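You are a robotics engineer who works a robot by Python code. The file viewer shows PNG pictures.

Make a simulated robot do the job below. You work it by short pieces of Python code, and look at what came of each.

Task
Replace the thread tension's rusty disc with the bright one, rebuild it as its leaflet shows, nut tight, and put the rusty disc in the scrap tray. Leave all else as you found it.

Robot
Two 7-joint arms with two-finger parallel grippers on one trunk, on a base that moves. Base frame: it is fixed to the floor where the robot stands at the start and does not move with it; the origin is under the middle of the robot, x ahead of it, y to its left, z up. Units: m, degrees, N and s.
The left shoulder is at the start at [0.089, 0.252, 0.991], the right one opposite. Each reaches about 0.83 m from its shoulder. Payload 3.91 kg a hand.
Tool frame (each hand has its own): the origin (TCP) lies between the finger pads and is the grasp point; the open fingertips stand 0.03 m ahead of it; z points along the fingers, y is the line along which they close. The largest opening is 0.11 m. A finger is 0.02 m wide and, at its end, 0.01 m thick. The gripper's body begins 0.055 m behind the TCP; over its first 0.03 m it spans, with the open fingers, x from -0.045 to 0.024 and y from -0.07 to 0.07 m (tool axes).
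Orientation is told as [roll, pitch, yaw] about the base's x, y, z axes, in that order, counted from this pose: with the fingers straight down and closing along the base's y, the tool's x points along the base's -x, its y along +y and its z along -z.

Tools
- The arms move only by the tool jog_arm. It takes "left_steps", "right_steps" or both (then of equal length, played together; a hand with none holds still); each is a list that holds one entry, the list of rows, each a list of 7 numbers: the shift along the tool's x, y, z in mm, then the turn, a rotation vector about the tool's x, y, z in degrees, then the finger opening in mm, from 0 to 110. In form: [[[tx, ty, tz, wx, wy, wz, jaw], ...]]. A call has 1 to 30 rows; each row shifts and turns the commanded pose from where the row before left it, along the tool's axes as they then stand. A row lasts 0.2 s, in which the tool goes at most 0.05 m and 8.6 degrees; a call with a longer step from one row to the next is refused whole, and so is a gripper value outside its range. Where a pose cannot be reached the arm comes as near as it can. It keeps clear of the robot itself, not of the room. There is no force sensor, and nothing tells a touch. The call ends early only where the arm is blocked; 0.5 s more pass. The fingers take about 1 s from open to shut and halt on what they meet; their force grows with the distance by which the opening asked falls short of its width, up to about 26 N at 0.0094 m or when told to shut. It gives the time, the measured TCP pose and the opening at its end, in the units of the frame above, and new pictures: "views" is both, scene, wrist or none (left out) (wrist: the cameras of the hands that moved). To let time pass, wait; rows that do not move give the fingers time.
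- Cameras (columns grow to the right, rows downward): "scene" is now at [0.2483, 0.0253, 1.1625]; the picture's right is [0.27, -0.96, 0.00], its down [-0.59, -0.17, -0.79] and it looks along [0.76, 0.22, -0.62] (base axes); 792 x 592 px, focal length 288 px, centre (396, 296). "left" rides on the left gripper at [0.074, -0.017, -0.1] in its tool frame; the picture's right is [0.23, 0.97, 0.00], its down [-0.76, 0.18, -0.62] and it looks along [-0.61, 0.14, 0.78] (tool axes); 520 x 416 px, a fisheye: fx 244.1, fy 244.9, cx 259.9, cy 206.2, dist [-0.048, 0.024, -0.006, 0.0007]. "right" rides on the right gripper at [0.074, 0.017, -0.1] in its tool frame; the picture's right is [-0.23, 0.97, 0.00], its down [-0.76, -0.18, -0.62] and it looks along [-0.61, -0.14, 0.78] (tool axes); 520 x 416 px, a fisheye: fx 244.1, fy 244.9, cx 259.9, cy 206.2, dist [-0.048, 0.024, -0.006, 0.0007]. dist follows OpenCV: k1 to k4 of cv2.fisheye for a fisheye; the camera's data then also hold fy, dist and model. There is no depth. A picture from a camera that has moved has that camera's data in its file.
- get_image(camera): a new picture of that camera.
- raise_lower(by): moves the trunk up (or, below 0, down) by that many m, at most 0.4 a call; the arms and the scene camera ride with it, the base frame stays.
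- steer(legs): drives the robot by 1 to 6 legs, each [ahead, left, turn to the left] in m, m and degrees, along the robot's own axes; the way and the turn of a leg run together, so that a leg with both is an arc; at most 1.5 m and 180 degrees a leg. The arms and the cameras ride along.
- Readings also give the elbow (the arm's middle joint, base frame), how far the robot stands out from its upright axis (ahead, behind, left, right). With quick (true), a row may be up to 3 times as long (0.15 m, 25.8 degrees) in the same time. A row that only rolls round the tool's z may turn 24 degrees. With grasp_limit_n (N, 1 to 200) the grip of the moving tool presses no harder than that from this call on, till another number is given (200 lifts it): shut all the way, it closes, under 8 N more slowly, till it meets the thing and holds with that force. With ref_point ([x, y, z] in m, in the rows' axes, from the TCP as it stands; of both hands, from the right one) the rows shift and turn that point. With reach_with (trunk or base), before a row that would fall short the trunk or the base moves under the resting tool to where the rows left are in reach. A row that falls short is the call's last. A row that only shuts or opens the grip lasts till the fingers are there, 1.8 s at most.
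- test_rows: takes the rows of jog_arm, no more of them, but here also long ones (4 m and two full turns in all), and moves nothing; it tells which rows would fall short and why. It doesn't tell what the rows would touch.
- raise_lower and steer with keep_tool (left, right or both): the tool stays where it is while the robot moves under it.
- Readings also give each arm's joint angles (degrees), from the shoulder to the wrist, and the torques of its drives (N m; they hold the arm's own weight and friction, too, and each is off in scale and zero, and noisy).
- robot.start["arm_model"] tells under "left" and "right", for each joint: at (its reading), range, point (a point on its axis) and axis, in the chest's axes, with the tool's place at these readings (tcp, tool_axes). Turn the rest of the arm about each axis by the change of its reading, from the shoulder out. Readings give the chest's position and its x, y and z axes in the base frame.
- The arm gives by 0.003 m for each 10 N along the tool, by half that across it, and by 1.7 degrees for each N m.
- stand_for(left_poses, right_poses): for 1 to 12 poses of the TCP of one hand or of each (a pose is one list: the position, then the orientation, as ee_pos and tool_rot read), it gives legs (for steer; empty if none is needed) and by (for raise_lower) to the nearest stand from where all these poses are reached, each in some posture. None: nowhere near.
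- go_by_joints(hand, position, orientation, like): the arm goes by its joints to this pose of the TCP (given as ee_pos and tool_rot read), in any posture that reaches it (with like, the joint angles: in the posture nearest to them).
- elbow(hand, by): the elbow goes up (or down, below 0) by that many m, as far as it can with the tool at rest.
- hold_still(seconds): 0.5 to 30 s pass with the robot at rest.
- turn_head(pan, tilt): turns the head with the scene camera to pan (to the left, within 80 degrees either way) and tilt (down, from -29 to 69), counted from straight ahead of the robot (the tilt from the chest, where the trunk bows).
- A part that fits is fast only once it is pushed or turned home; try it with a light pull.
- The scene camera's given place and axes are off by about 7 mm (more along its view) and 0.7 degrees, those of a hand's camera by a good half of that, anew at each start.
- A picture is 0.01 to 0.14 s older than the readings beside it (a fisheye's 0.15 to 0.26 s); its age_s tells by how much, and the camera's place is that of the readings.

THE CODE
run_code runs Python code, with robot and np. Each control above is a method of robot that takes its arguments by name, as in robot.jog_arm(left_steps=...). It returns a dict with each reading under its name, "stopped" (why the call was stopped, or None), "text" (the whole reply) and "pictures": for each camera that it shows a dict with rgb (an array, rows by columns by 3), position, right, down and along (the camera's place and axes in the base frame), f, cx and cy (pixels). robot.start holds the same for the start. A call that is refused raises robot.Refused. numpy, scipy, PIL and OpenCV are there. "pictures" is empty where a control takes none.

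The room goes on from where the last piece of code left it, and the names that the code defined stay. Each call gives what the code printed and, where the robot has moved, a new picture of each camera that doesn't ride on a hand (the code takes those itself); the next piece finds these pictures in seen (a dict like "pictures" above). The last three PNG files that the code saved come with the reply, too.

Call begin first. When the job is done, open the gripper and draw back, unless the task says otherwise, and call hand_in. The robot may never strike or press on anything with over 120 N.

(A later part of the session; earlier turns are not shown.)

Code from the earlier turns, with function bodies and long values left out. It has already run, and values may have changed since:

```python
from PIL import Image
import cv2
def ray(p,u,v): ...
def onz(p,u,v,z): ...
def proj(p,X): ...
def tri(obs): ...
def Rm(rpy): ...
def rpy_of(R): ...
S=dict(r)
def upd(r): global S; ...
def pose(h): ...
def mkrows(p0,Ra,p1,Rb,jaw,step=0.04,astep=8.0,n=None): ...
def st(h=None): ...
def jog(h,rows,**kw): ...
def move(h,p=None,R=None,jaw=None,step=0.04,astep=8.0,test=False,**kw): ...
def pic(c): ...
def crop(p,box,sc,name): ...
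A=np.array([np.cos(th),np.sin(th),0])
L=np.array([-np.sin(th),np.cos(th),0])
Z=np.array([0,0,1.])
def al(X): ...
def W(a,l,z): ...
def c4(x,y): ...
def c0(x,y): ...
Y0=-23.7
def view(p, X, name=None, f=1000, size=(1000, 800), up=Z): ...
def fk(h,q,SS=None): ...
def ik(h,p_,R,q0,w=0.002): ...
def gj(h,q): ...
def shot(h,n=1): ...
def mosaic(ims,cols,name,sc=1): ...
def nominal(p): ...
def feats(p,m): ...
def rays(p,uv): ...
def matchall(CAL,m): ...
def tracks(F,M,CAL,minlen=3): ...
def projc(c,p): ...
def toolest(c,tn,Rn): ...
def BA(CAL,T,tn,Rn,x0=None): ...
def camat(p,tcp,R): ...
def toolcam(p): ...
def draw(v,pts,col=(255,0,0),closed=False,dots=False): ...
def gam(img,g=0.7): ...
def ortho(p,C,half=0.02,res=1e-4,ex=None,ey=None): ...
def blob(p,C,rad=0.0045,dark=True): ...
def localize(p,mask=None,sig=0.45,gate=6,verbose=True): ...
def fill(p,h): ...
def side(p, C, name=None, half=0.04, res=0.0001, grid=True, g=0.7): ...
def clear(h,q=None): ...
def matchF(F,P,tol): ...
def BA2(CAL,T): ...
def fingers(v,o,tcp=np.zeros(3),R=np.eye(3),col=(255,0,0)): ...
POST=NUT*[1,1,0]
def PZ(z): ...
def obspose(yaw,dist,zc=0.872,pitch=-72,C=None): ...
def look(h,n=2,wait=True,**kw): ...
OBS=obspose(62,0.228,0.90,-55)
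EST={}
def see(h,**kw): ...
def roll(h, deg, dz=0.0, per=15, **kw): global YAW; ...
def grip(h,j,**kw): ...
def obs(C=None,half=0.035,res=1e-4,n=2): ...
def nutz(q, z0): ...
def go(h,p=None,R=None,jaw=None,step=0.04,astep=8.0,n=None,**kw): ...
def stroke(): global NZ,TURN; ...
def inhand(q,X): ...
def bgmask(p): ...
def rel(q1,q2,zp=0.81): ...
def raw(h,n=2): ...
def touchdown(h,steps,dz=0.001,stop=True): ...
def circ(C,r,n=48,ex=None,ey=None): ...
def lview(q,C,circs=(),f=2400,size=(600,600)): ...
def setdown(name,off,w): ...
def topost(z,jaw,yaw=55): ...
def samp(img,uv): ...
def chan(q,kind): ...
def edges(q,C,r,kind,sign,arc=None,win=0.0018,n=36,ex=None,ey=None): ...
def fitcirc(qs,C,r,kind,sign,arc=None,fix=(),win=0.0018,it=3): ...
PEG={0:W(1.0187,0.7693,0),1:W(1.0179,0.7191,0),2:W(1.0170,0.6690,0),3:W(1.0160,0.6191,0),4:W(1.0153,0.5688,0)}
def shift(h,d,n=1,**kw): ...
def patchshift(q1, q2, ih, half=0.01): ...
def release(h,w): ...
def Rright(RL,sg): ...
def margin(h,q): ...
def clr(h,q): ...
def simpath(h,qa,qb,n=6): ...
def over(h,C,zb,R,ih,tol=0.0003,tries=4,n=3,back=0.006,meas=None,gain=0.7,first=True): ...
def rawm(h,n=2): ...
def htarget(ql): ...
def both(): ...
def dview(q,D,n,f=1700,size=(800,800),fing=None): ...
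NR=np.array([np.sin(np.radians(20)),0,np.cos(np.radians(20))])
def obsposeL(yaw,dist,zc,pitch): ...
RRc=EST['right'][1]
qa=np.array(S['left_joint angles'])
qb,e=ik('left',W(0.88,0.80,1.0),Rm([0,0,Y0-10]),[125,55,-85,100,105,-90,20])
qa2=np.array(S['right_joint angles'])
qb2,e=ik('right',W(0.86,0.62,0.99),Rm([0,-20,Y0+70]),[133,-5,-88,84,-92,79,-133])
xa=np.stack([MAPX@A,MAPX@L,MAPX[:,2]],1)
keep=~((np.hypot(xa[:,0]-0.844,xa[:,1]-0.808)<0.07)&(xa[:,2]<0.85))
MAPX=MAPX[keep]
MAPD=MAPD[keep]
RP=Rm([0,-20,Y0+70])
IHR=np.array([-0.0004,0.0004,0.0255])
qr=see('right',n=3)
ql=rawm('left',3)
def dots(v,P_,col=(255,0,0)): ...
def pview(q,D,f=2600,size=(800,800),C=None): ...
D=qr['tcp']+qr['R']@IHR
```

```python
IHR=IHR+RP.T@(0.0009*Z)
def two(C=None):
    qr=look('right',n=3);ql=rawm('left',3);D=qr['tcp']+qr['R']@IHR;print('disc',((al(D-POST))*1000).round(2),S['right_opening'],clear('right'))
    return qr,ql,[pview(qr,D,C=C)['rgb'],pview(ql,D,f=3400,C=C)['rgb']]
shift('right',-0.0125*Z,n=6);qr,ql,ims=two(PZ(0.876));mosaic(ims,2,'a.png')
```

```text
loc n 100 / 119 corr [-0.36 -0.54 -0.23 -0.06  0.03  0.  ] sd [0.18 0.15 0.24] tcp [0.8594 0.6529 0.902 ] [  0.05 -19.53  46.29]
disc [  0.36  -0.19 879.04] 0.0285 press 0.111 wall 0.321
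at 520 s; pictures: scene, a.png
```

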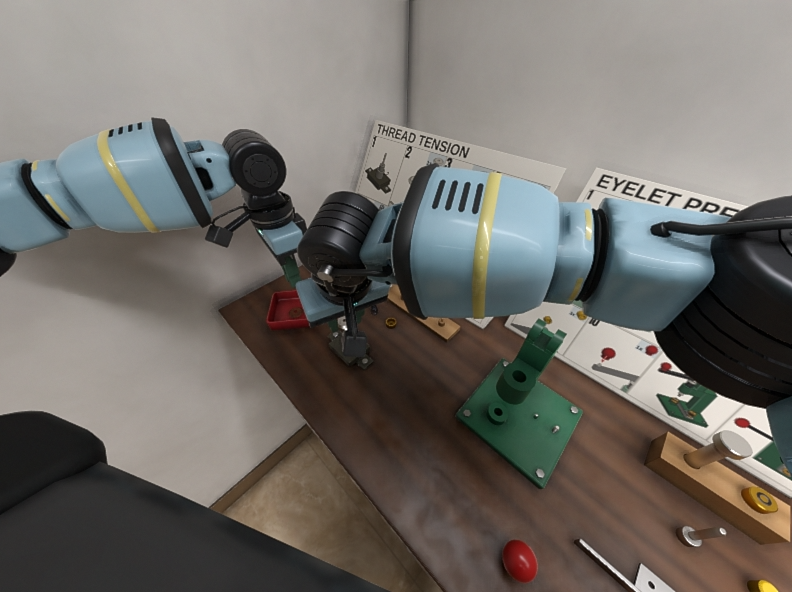

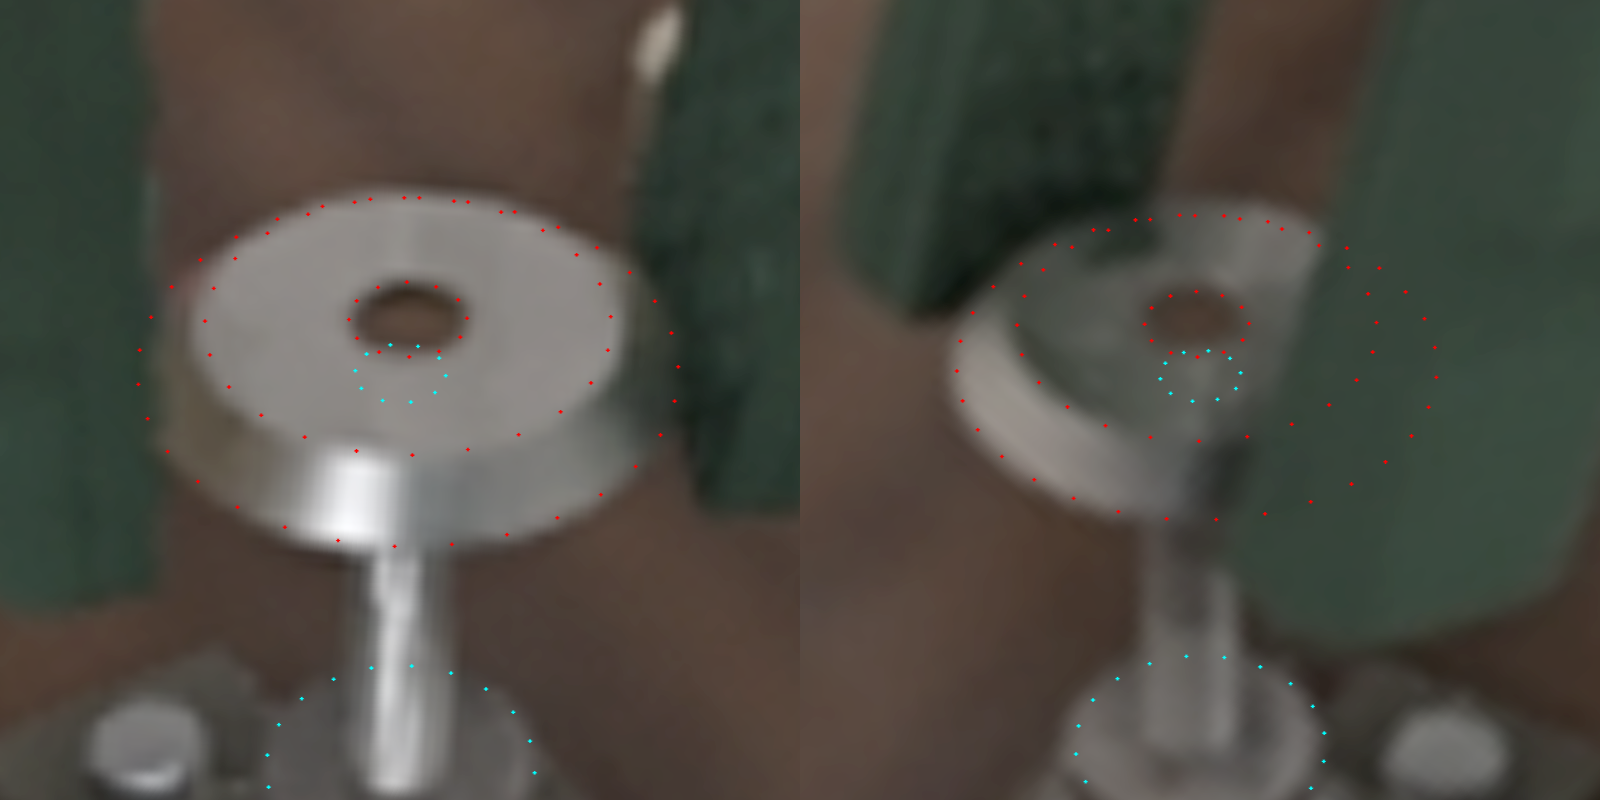

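```python
shift('right',0.008*Z,n=2)
r=upd(robot.elbow(hand='right',by=0.05));st('right');print(clear('right'))
see('right',n=3)
qr=over('right',POST,0.879,RP,IHR,tol=0.00025,first=False);print(clear('right'))
qr,ql,ims=two(PZ(0.876));mosaic(ims,2,'a.png')
```

```text
right [1.0491, 0.2523, 0.9119] [0.1, -19.6, 46.3] open 0.0285 q [131.1, -12.3, -100.1, 77.7, -92.1, 66.5, -132.2] elb [0.977, -0.0954, 1.136]
press 0.123 wall 0.323
loc n 107 / 134 corr [ 0.55  0.04 -0.18 -0.03  0.03  0.01] sd [0.18 0.18 0.25] tcp [0.8595 0.6529 0.9101] [  0.13 -19.59  46.29]
  err [-0.08  0.36 -0.88] [ 0.03  0.47 -0.03]
  err [-0.06  0.03 -0.3 ] [ 0.02  0.43 -0.03]
press 0.117 wall 0.322
loc n 99 / 121 corr [-0.55 -0.4   0.5  -0.09 -0.04 -0.02] sd [0.15 0.14 0.24] tcp [0.8587 0.6532 0.9018] [  0.03 -19.56  46.27]
disc [ -0.31   0.09 878.82] 0.0285 press 0.117 wall 0.322
at 528 s; pictures: scene, a.png
```

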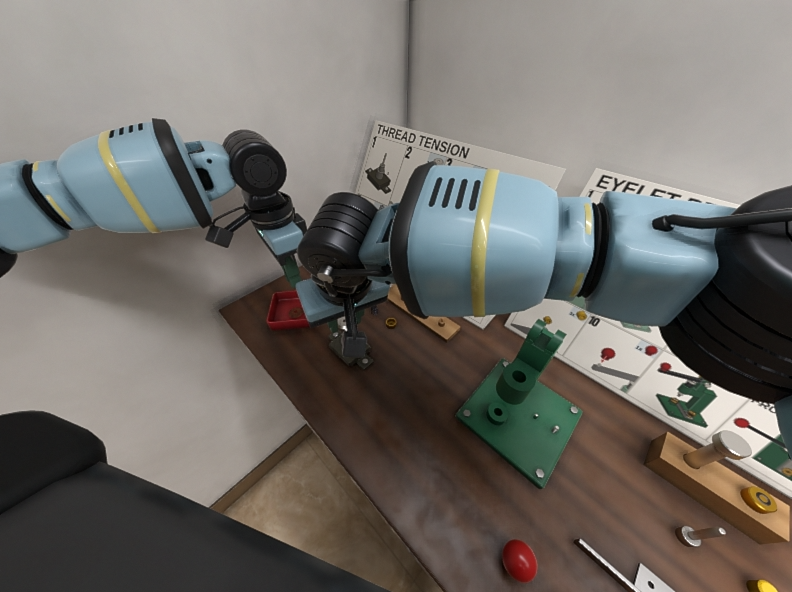

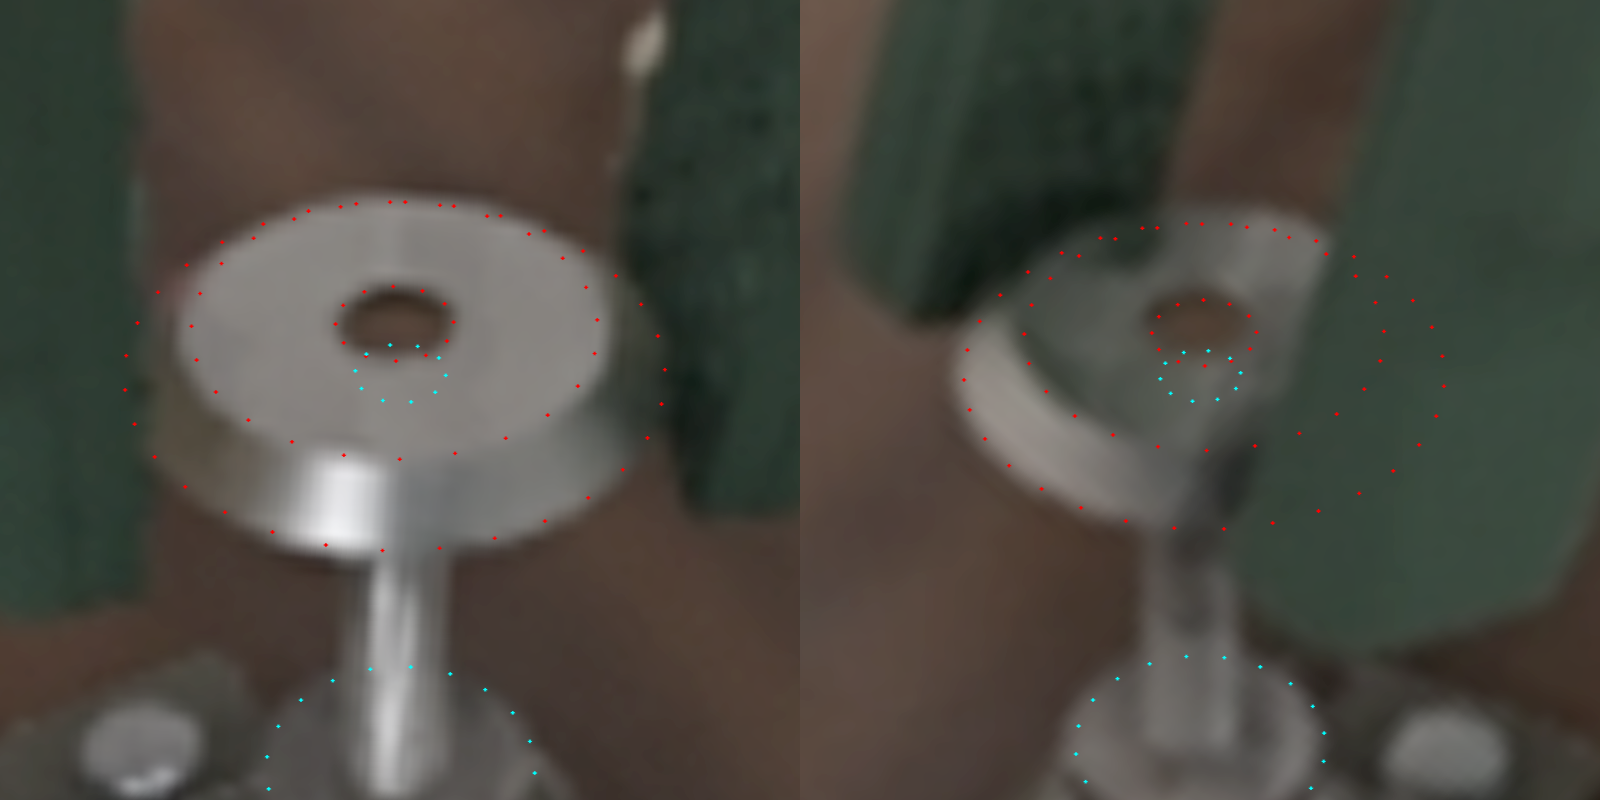

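```python
shift('right',-0.0045*Z,n=5);qr,ql,ims=two(PZ(0.876));mosaic(ims,2,'a.png')
```

```text
loc n 73 / 94 corr [-0.8  -0.15 -0.7  -0.04  0.05 -0.01] sd [0.15 0.14 0.24] tcp [0.859  0.6531 0.8985] [  0.12 -19.59  46.25]
disc [ -0.09   0.04 875.46] 0.0285 press 0.114 wall 0.323
at 529 s; pictures: scene, a.png
```

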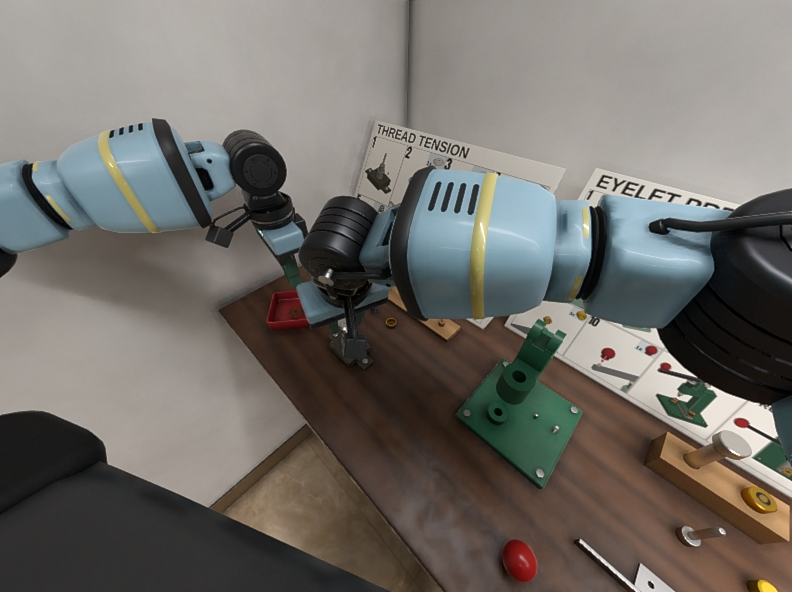

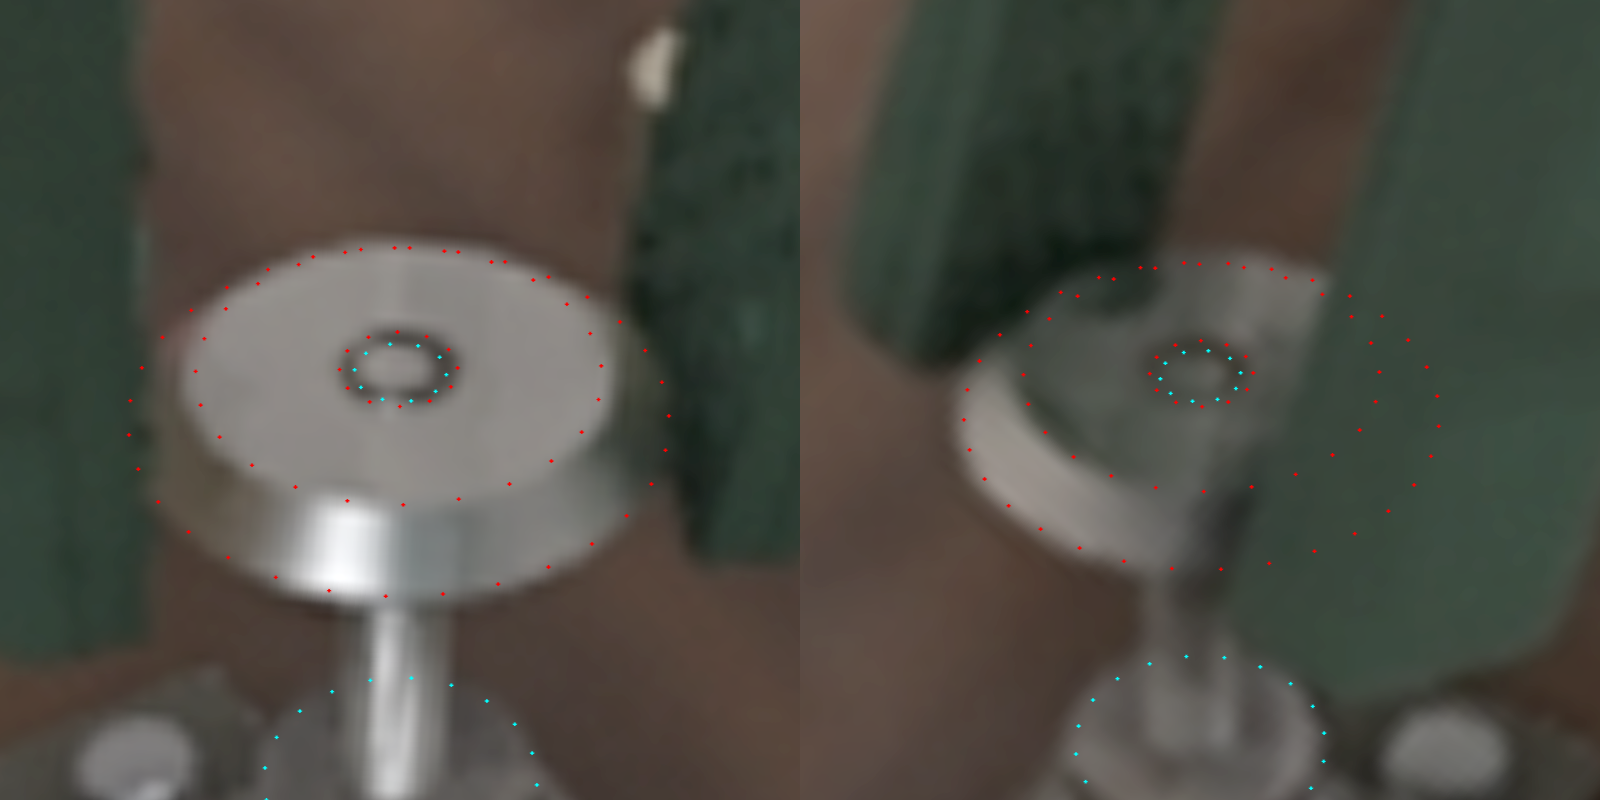

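```python
shift('right',-0.014*Z,n=8);qr,ql,ims=two(PZ(0.862));a0=ims[0]
D=qr['tcp']+qr['R']@IHR
shift('right',(0.8465-D[2])*Z-(D-POST)*[.5,.5,0],n=8);qr,ql,ims=two(PZ(0.85));mosaic([a0]+ims,3,'a.png',0.7)
```

```text
loc n 44 / 58 corr [-0.57  0.44 -0.14 -0.03 -0.01  0.05] sd [0.23 0.17 0.25] tcp [0.8589 0.6529 0.8838] [  0.05 -19.62  46.33]
disc [ -0.15  -0.16 860.8 ] 0.0285 press 0.104 wall 0.323
loc n 34 / 53 corr [ 0.19 -0.67 -0.16 -0.05  0.    0.03] sd [0.17 0.13 0.24] tcp [0.8593 0.6531 0.8693] [  0.05 -19.54  46.28]
disc [  0.27   0.01 846.32] 0.0285 press 0.094 wall 0.323
at 534 s; pictures: scene, a.png
```

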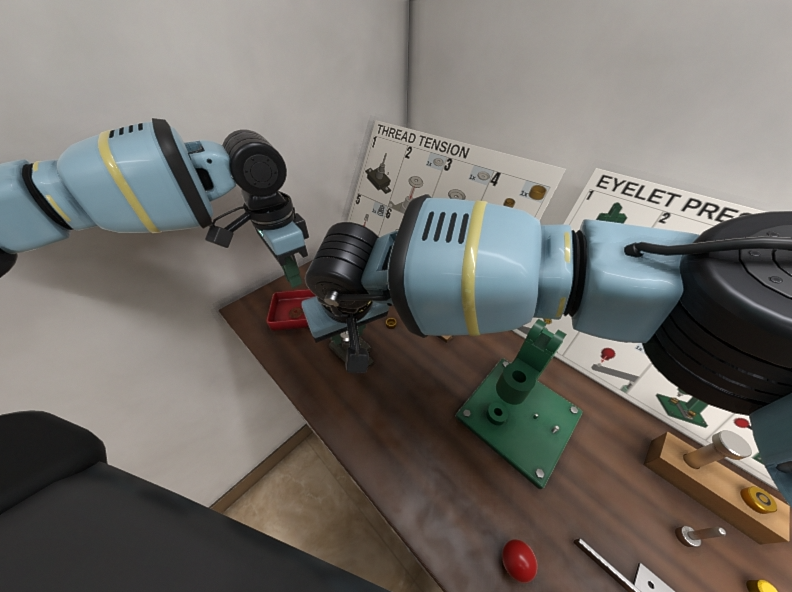

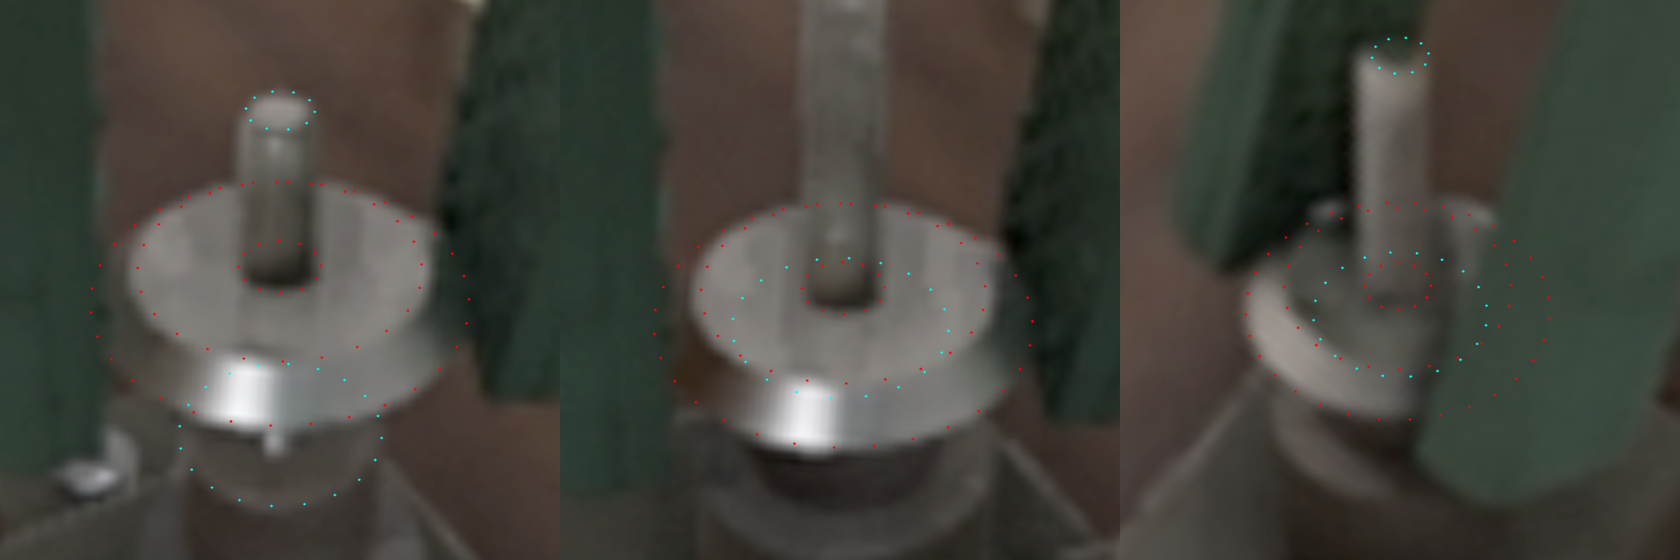

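```python
shift('right',-0.0021*Z,n=3);qr,ql,ims=two(PZ(0.85));a0=ims[0]
release('right',42);qr,ql,ims=two(PZ(0.85));a1=ims[0]
shift('right',0.055*Z,n=6);qr=see('right',n=3);a2=pview(qr,PZ(0.844),C=PZ(0.85))['rgb']
mosaic([a0,a1,a2],3,'a.png',0.7)
```

```text
loc n 32 / 47 corr [ 0.6  -0.77 -0.01 -0.02 -0.01  0.05] sd [0.18 0.14 0.24] tcp [0.8593 0.6531 0.8674] [  0.07 -19.59  46.31]
disc [  0.25   0.   844.46] 0.0285 press 0.092 wall 0.323
loc n 28 / 46 corr [ 0.32 -0.59  0.1  -0.01 -0.03  0.03] sd [0.21 0.14 0.25] tcp [0.859  0.6531 0.8676] [  0.06 -19.62  46.29]
disc [ -0.07   0.07 844.58] 0.0417 press 0.092 wall 0.323
loc n 154 / 169 corr [ 0.28  0.33 -0.35  0.02  0.06  0.02] sd [0.16 0.15 0.24] tcp [0.859  0.6528 0.9224] [  0.14 -19.54  46.29]
at 540 s; pictures: scene, a.png
```

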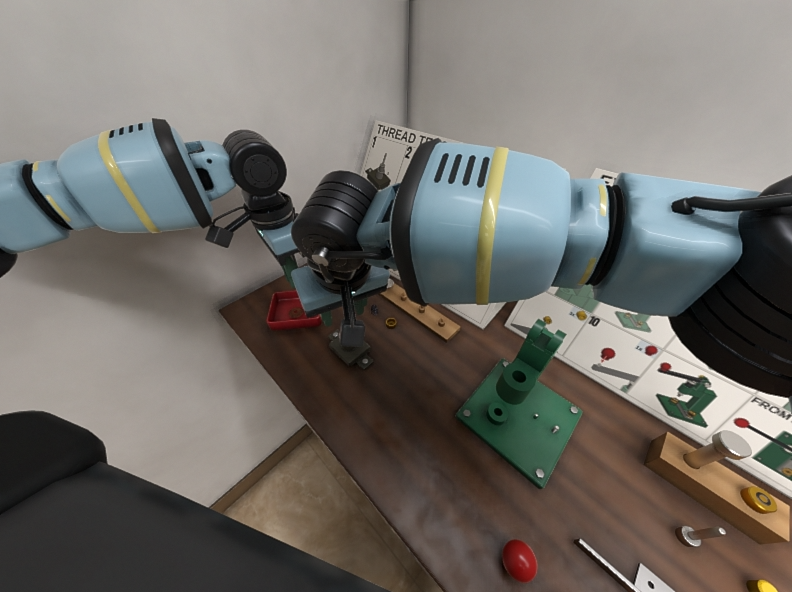

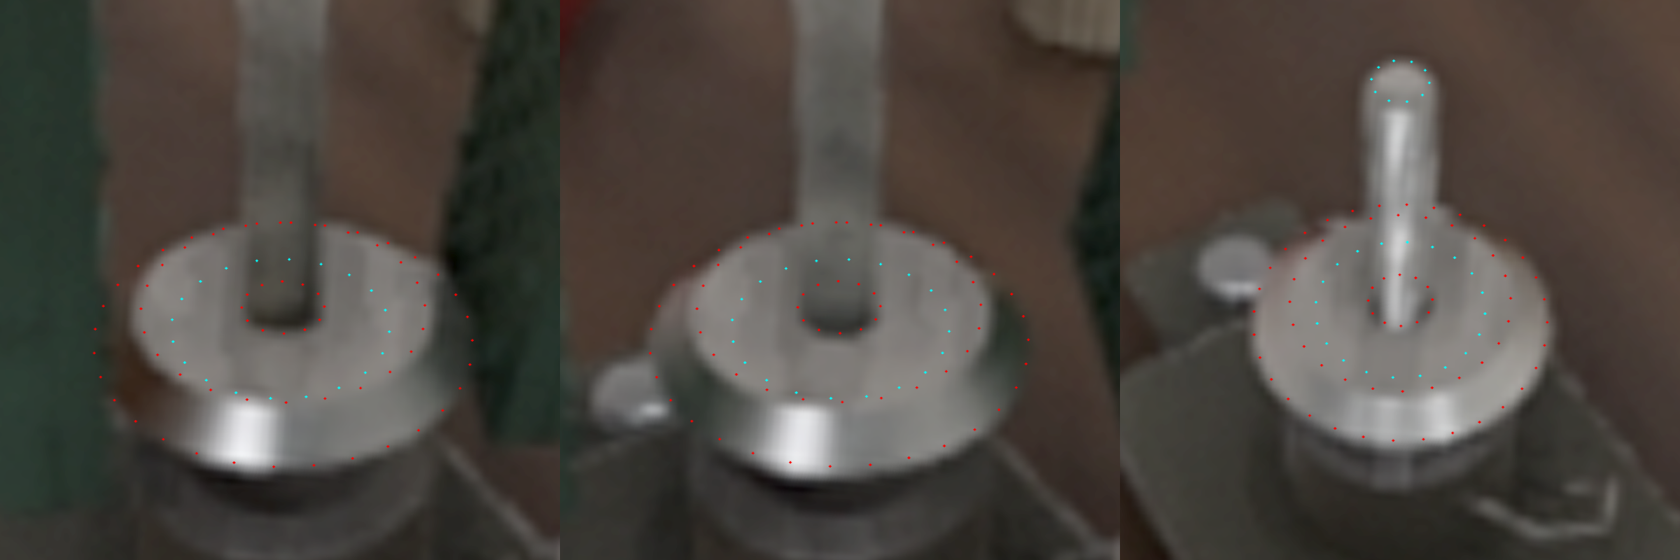

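```python
move('right',W(0.86,0.62,0.99),[0,-25,Y0+65],step=0.02);print(clear('right'))
move('right',W(0.85,0.57,0.99),[0,-52,Y0+60],jaw=110,step=0.02);st('right');print(clear('right'))
r=upd(robot.elbow(hand='right',by=0.08));st('right');print(clear('right'))
move('right',OBS[0]+0.04*Z,OBS[1],step=0.02);print(clear('right'))
move('right',*OBS,test=True)
```

```text
press 0.183 wall 0.355
right [1.0081, 0.1792, 0.9902] [0.2, -51.7, 36.5] open 0.1101 q [143.0, 3.7, -102.0, 119.9, -131.0, 67.7, -82.1] elb [0.9746, -0.189, 1.2038]
press 0.135 wall 0.405
right [1.0083, 0.1795, 0.9902] [0.3, -51.9, 36.4] open 0.1101 q [160.5, -2.2, -114.6, 119.9, -128.4, 52.4, -67.4] elb [0.9258, -0.1584, 1.2858]
press 0.135 wall 0.405
press 0.136 wall 0.420
every row is in reach
at 545 s; pictures: scene
```

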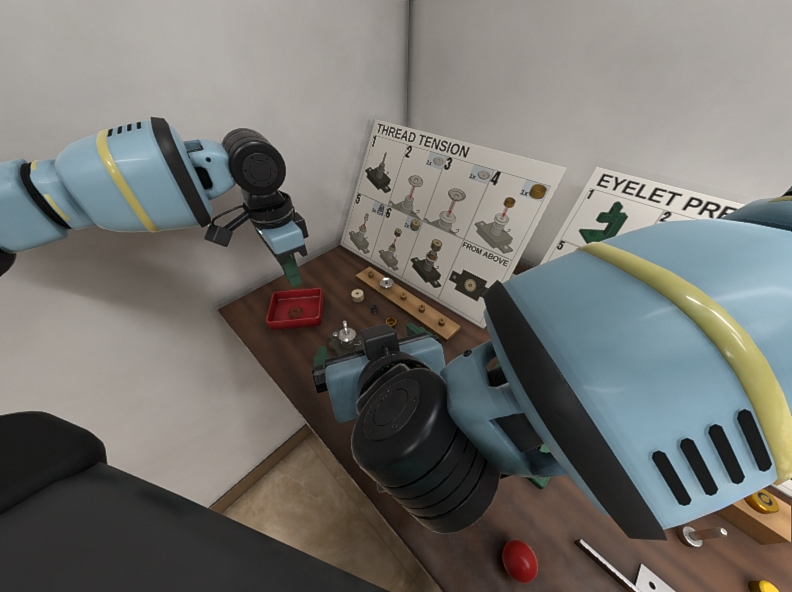

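```python
move('right',*OBS,step=0.02);st('right');print(clear('right'))
o0=obs(PZ(0.855),half=0.03)
move('left',W(0.90,0.77,0.94),[0,0,Y0],jaw=42);move('left',PEG[1]+0.92*Z,[0,0,Y0]);see('left')
go('left',PEG[1]+0.875*Z,[0,0,Y0]);q=see('left',n=3)
C,r_,e,n=fitcirc([q],PEG[1]+0.8255*Z,0.0149,'b',-1,fix='z',win=0.0012);print(al(C),r_,e)
q=over('left',C,0.8520,[0,0,Y0],np.zeros(3),tol=0.0005)
a0=lview(q,PEG[1]+0.825*Z,[(C,0.0149)])
grip('left',0,grasp_limit_n=15);q=look('left');zg=q['tcp'][2]
shift('left',0.006*Z,n=4);shift('left',0.024*Z,n=4);q=see('left',n=3)
a1=lview(q,q['tcp']-0.027*Z,[(q['tcp']-(zg-0.8255)*Z,0.0149)])
mosaic([o0,a0,a1],3,'a.png',0.9);print(zg,S['left_opening'])
```

```text
right [0.9835, 0.1762, 0.9024] [-0.1, -54.9, 38.1] open 0.1101 q [143.5, -4.9, -118.5, 123.9, -148.7, 66.6, -60.2] elb [0.9757, -0.1412, 1.1926]
press 0.125 wall 0.420
loc n 70 / 99 corr [-0.41 -0.14 -0.21 -0.03  0.05 -0.11] sd [0.13 0.11 0.13] tcp [1.0176 0.718  0.9195] [ -0.27  -0.21 -23.78]
loc n 22 / 41 corr [-0.33 -0.55  0.6  -0.11  0.04 -0.05] sd [0.14 0.14 0.16] tcp [1.0178 0.7202 0.8744] [  0.02   0.21 -23.78]
[1.0173 0.7189 0.8255] 0.014827841319859758 0.153
  err [-0.01 -0.62  1.76] [-0.32 -0.15 -0.13]
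  err [-0.51 -0.21  0.52] [-0.24 -0.15 -0.12]
  err [0.14 0.33 0.02] [-0.28 -0.1  -0.1 ]
opening 0.0286
loc n 8 / 16 corr [-0.56  0.08  0.07  0.03 -0.01 -0.09] sd [0.18 0.2  0.2 ] tcp [1.0172 0.719  0.852 ] [ -0.25  -0.13 -23.78]
loc n 33 / 46 corr [ 0.2  -0.29  0.47 -0.06  0.03 -0.02] sd [0.14 0.15 0.16] tcp [1.018  0.7196 0.8817] [ -0.29  -0.1  -23.84]
0.8519797679081506 0.0286
at 561 s; pictures: scene, a.png
```

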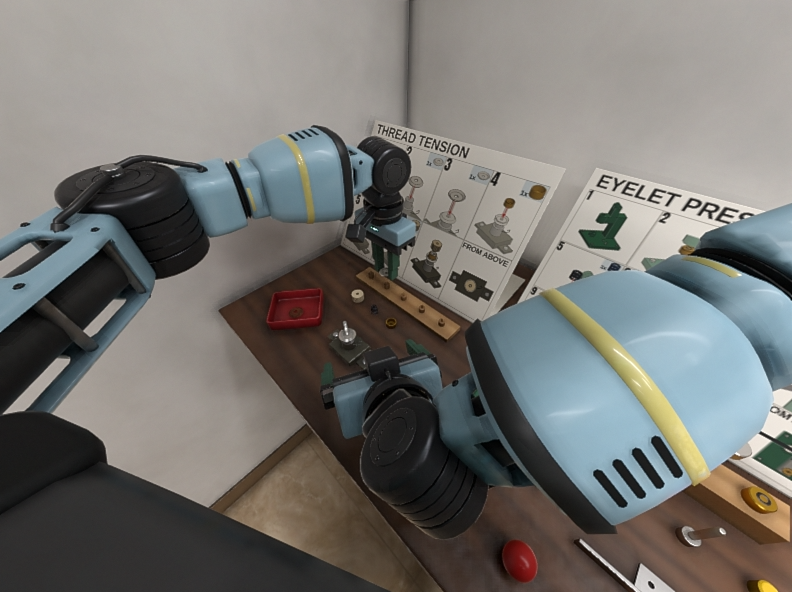

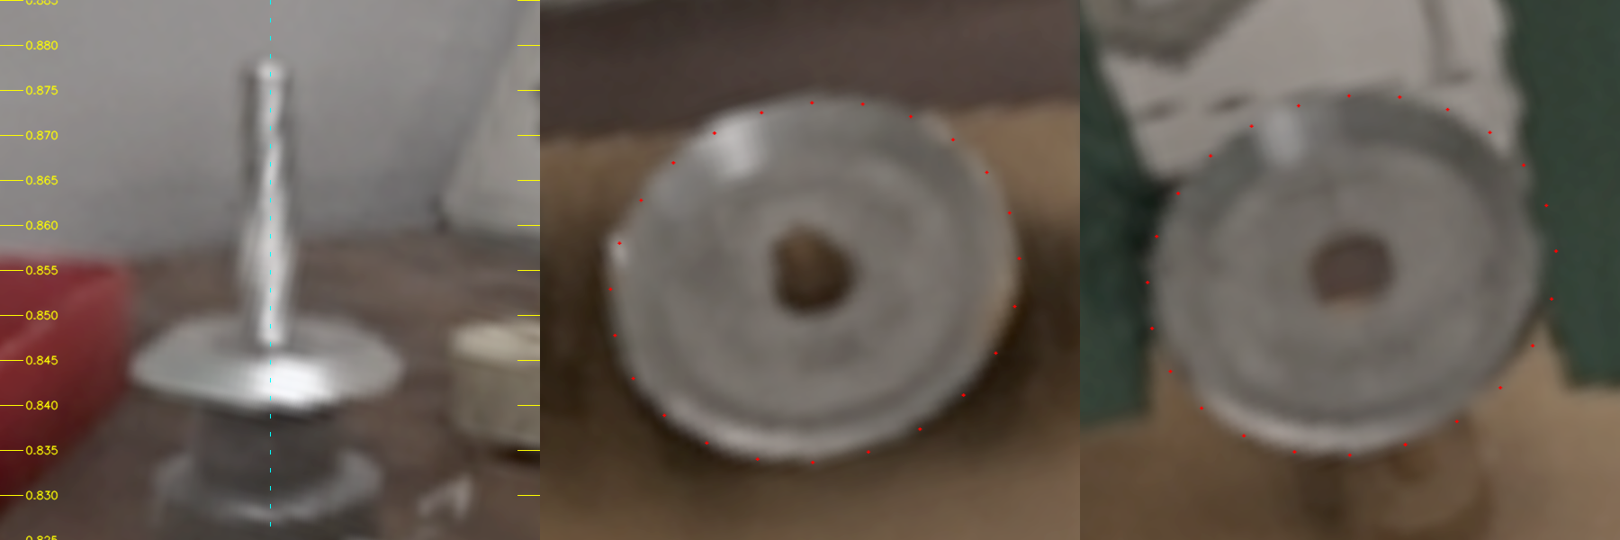

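```python
RI=Rm([0,0,Y0-28])
def pair(ih,circs,zc=0.878,n=3,fl=2600):
    ql=look('left',n=n);qr=look('right',n=n,wait=False,verbose=False);D=ql['tcp']+ql['R']@ih
    print('part',(al(D-POST)*1000).round(2),'open',S['left_opening'])
    v=view(ql,PZ(zc),f=fl,size=(800,800));v['rgb']=gam(v['rgb']).copy()
    for dz,r in circs: dots(v,circ(D+dz*Z,r,24 if r>0.005 else 10))
    dots(v,circ(PZ(0.878),0.0025,10),(0,255,255));dots(v,np.array([PZ(z) for z in np.arange(0.846,0.878,0.002)]),(0,255,255))
    o=side(qr,PZ(zc),half=0.025,res=0.625e-4)
    return ql,qr,[v['rgb'],o]
DC=[(0.0012,0.0033),(0.0035,0.0149)]
IH=np.array([0,0.0002,0.030])
go('left',PEG[1]+0.935*Z,step=0.02);go('left',PZ(0.935),RI);see('left')
go('left',PZ(0.886)-RI@IH,RI,step=0.01);ql,qr,ims=pair(IH,DC);mosaic(ims,2,'a.png')
C,r_,e,n=fitcirc([ql],ql['tcp']-0.0288*Z,0.0032,'g',0,fix='z',win=0.001);print(inhand(ql,C)*1000,r_,e,n)
```

```text
loc n 43 / 57 corr [-0.66  0.11 -0.48 -0.03  0.06 -0.01] sd [0.16 0.19 0.26] tcp [0.8608 0.6602 0.9345] [  0.35  -0.05 -51.54]
loc n 32 / 52 corr [ 0.25 -0.53 -0.12 -0.03  0.01 -0.07] sd [0.15 0.18 0.26] tcp [0.8621 0.6611 0.9163] [ -0.16   0.11 -51.57]
part [  0.34  -0.42 886.34] open 0.0286
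[-0.8241  0.3052 28.7977] 0.0032295794288736824 0.075 38
at 565 s; pictures: scene, a.png
```

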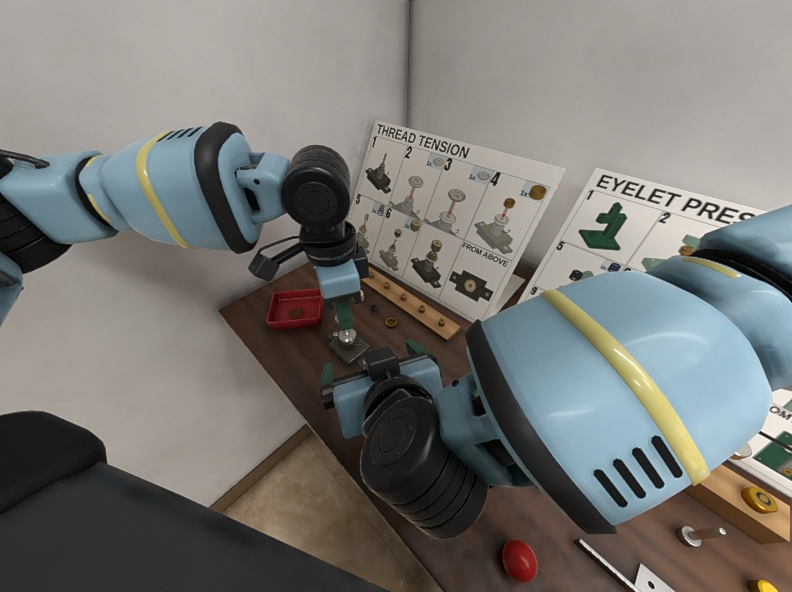

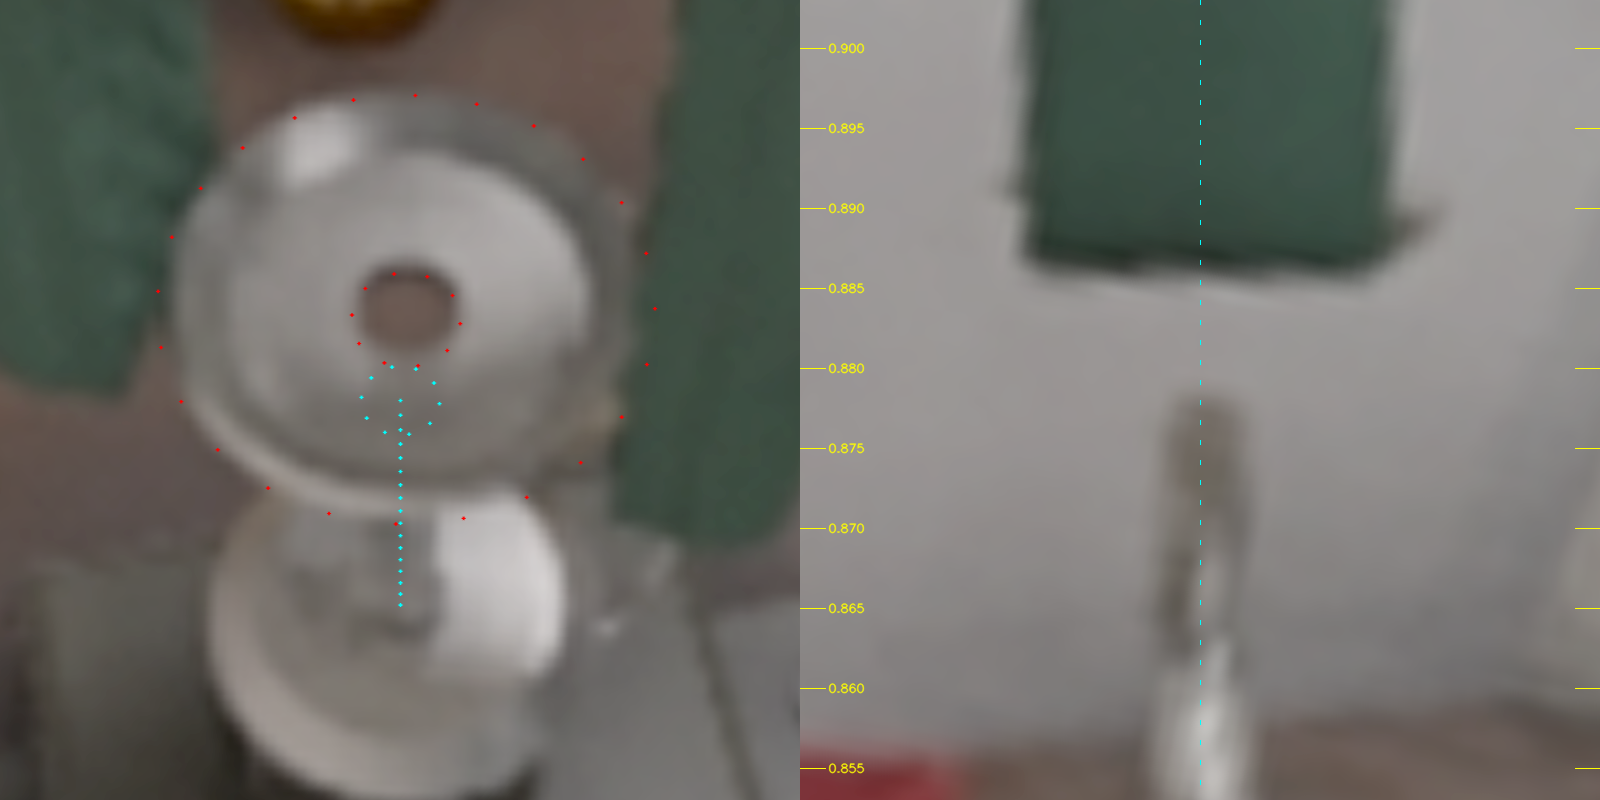

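```python
IH=np.array([-0.00045,0.00015,0.0296])
EST['left']=(ql['tcp'],ql['R'])
q=over('left',POST,0.8795,RI,IH,tol=0.00025,first=False,tries=5)
ql,qr,ims=pair(IH,DC);mosaic(ims,2,'a.png')
```

```text
err [ 0.02 -0.07 -0.15] [-0.12  0.15  0.17]
loc n 32 / 47 corr [-0.34 -0.06 -0.57 -0.01  0.06 -0.01] sd [0.16 0.18 0.27] tcp [0.8613 0.6615 0.909 ] [ -0.11   0.15 -51.52]
part [ -0.03  -0.2  879.4 ] open 0.0286
at 568 s; pictures: scene, a.png
```

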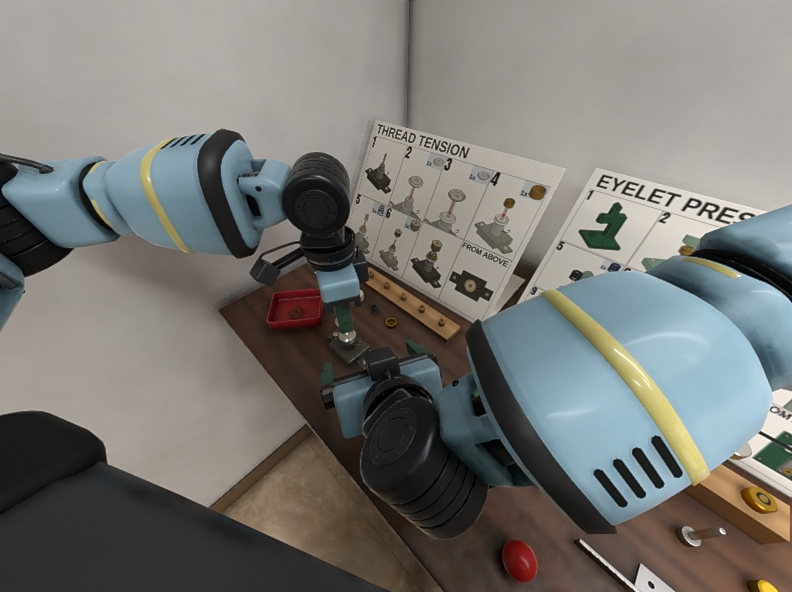

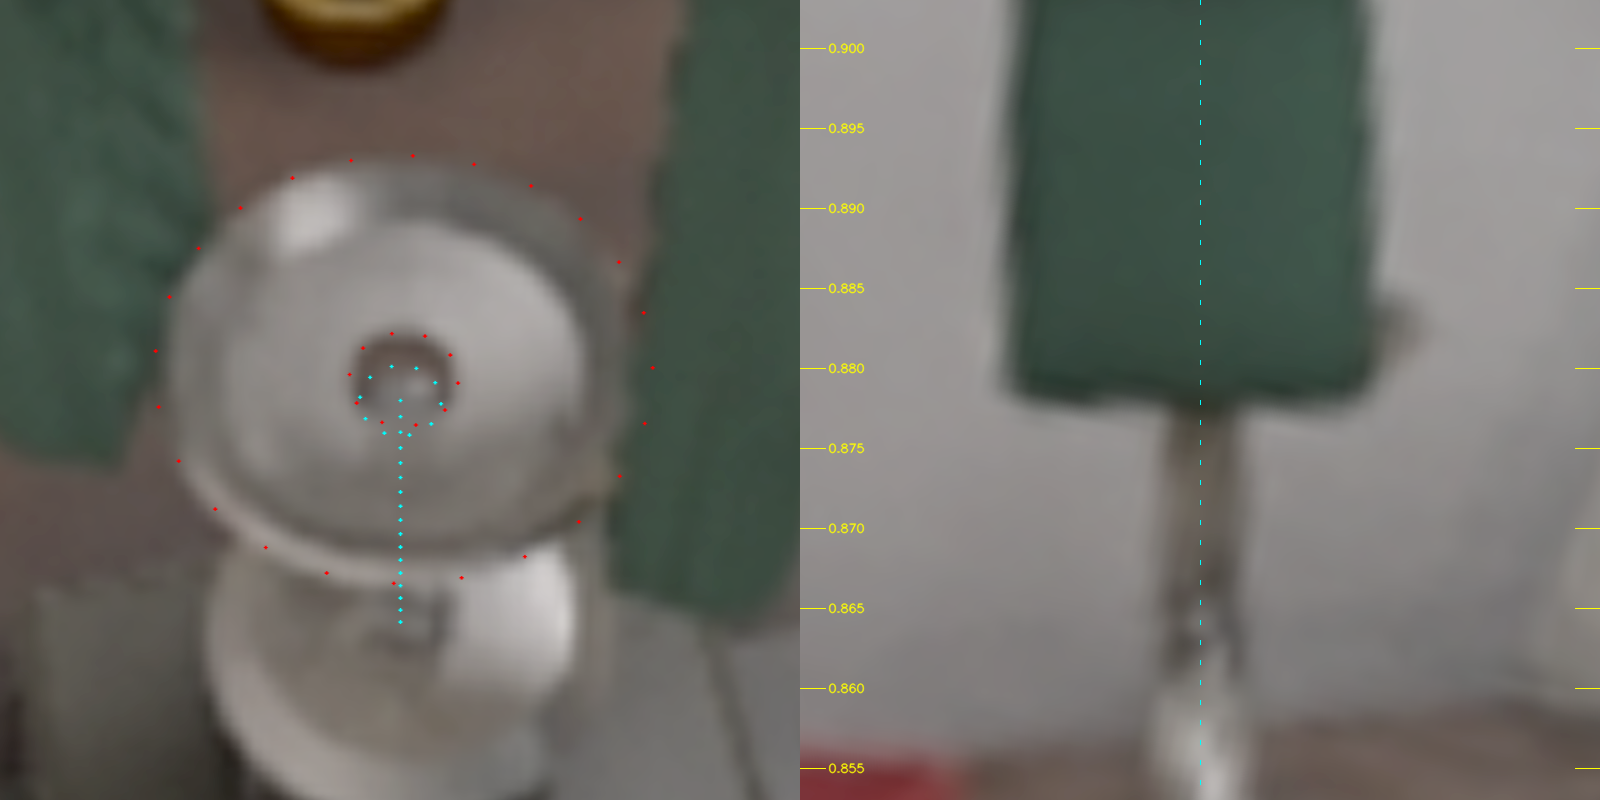

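```python
shift('left',-0.004*Z-RI[:,0]*0.0002,n=5);ql,qr,ims=pair(IH,DC,zc=0.874);mosaic(ims,2,'a.png')
```

```text
loc n 28 / 42 corr [-0.3  -0.68  0.04 -0.02  0.04 -0.  ] sd [0.15 0.17 0.26] tcp [0.8618 0.6617 0.9047] [ -0.13   0.09 -51.54]
part [  0.43  -0.02 875.11] open 0.0286
at 570 s; pictures: scene, a.png
```

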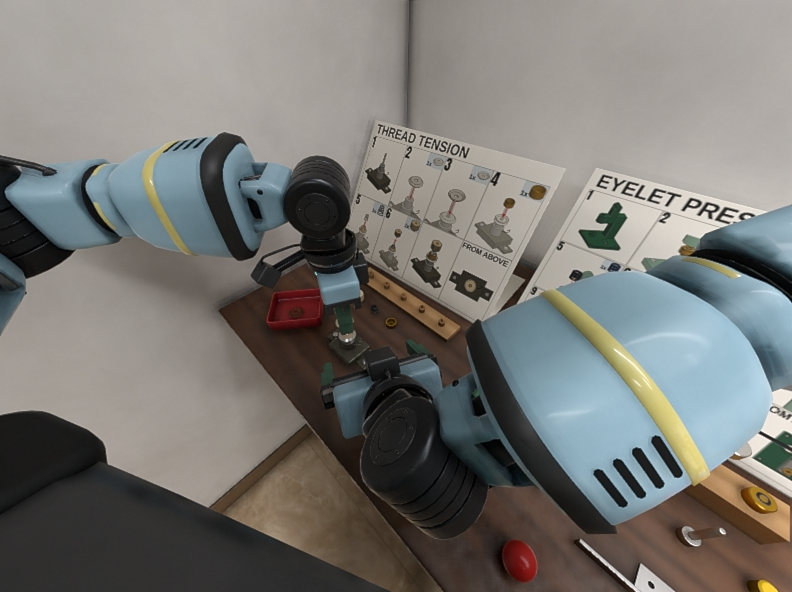

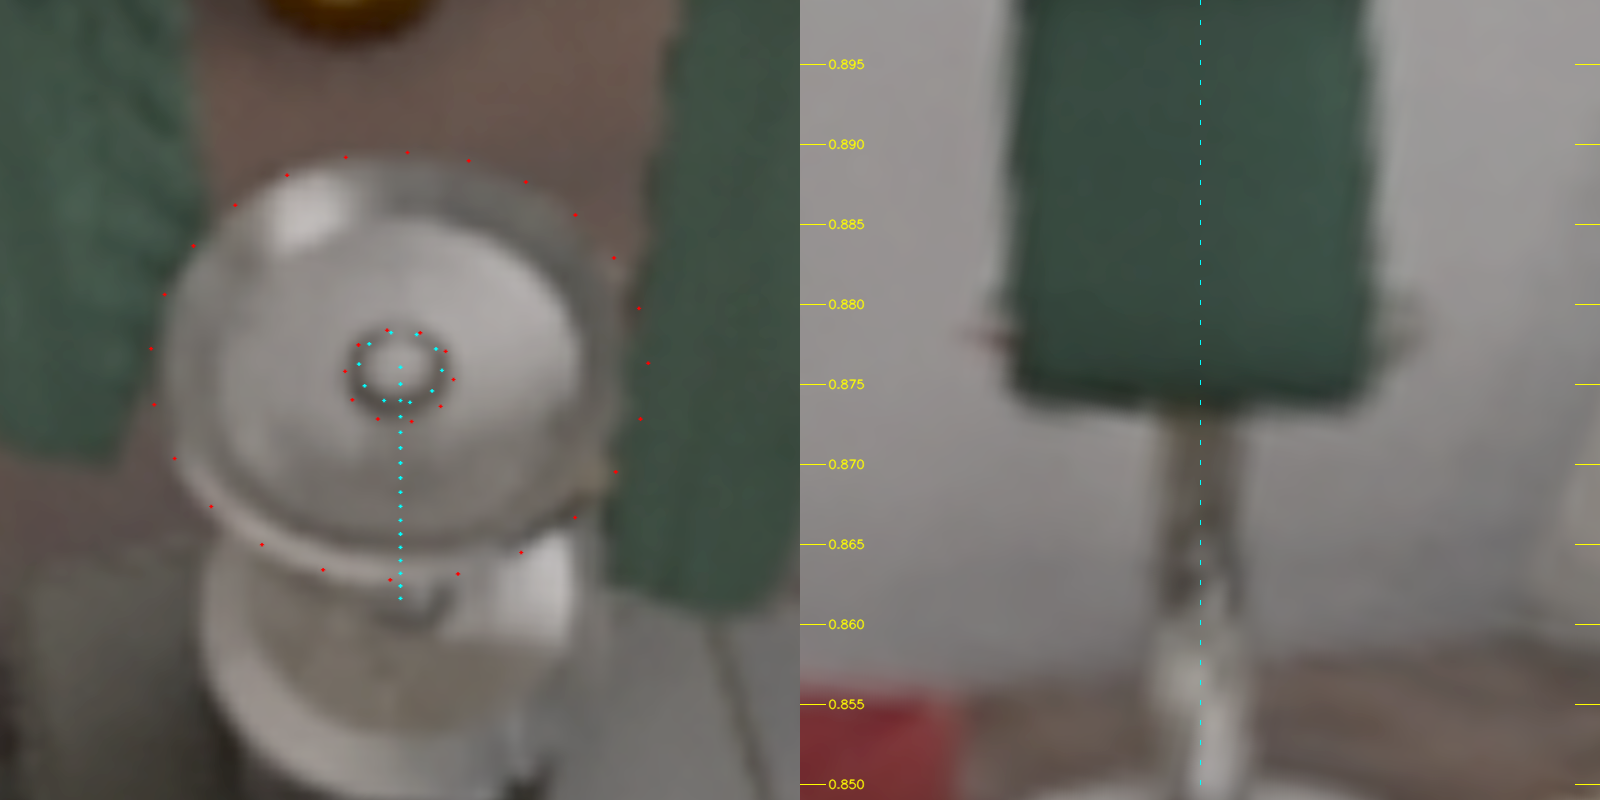

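```python
shift('left',-0.014*Z,n=8);ql=look('left',n=3);D=ql['tcp']+ql['R']@IH;print(al(D-POST)*1000)
shift('left',(0.8480-D[2])*Z-(D-POST)*[.5,.5,0],n=8);ql,qr,ims=pair(IH,DC,zc=0.855);a0=ims[0]
release('left',40);shift('left',0.045*Z,n=6);see('left')
qr=look('right',n=3,verbose=False);o=side(qr,PZ(0.855),half=0.025,res=0.625e-4)
mosaic([a0,o],2,'a.png')
```

```text
loc n 13 / 23 corr [ 0.86  0.6   0.11  0.   -0.    0.02] sd [0.19 0.19 0.29] tcp [0.8614 0.6621 0.8913] [ -0.12   0.12 -51.51]
[  0.0609   0.4158 861.733 ]
loc n 7 / 14 corr [ 0.21 -0.11 -0.26 -0.03  0.07 -0.01] sd [0.34 0.25 0.35] tcp [0.8617 0.6622 0.8784] [ -0.16   0.12 -51.55]
part [  0.37   0.43 848.79] open 0.0286
loc n 34 / 47 corr [-0.08 -0.04 -0.27 -0.01  0.04  0.  ] sd [0.15 0.19 0.26] tcp [0.8619 0.6621 0.923 ] [ -0.19   0.12 -51.58]
at 579 s; pictures: scene, a.png
```

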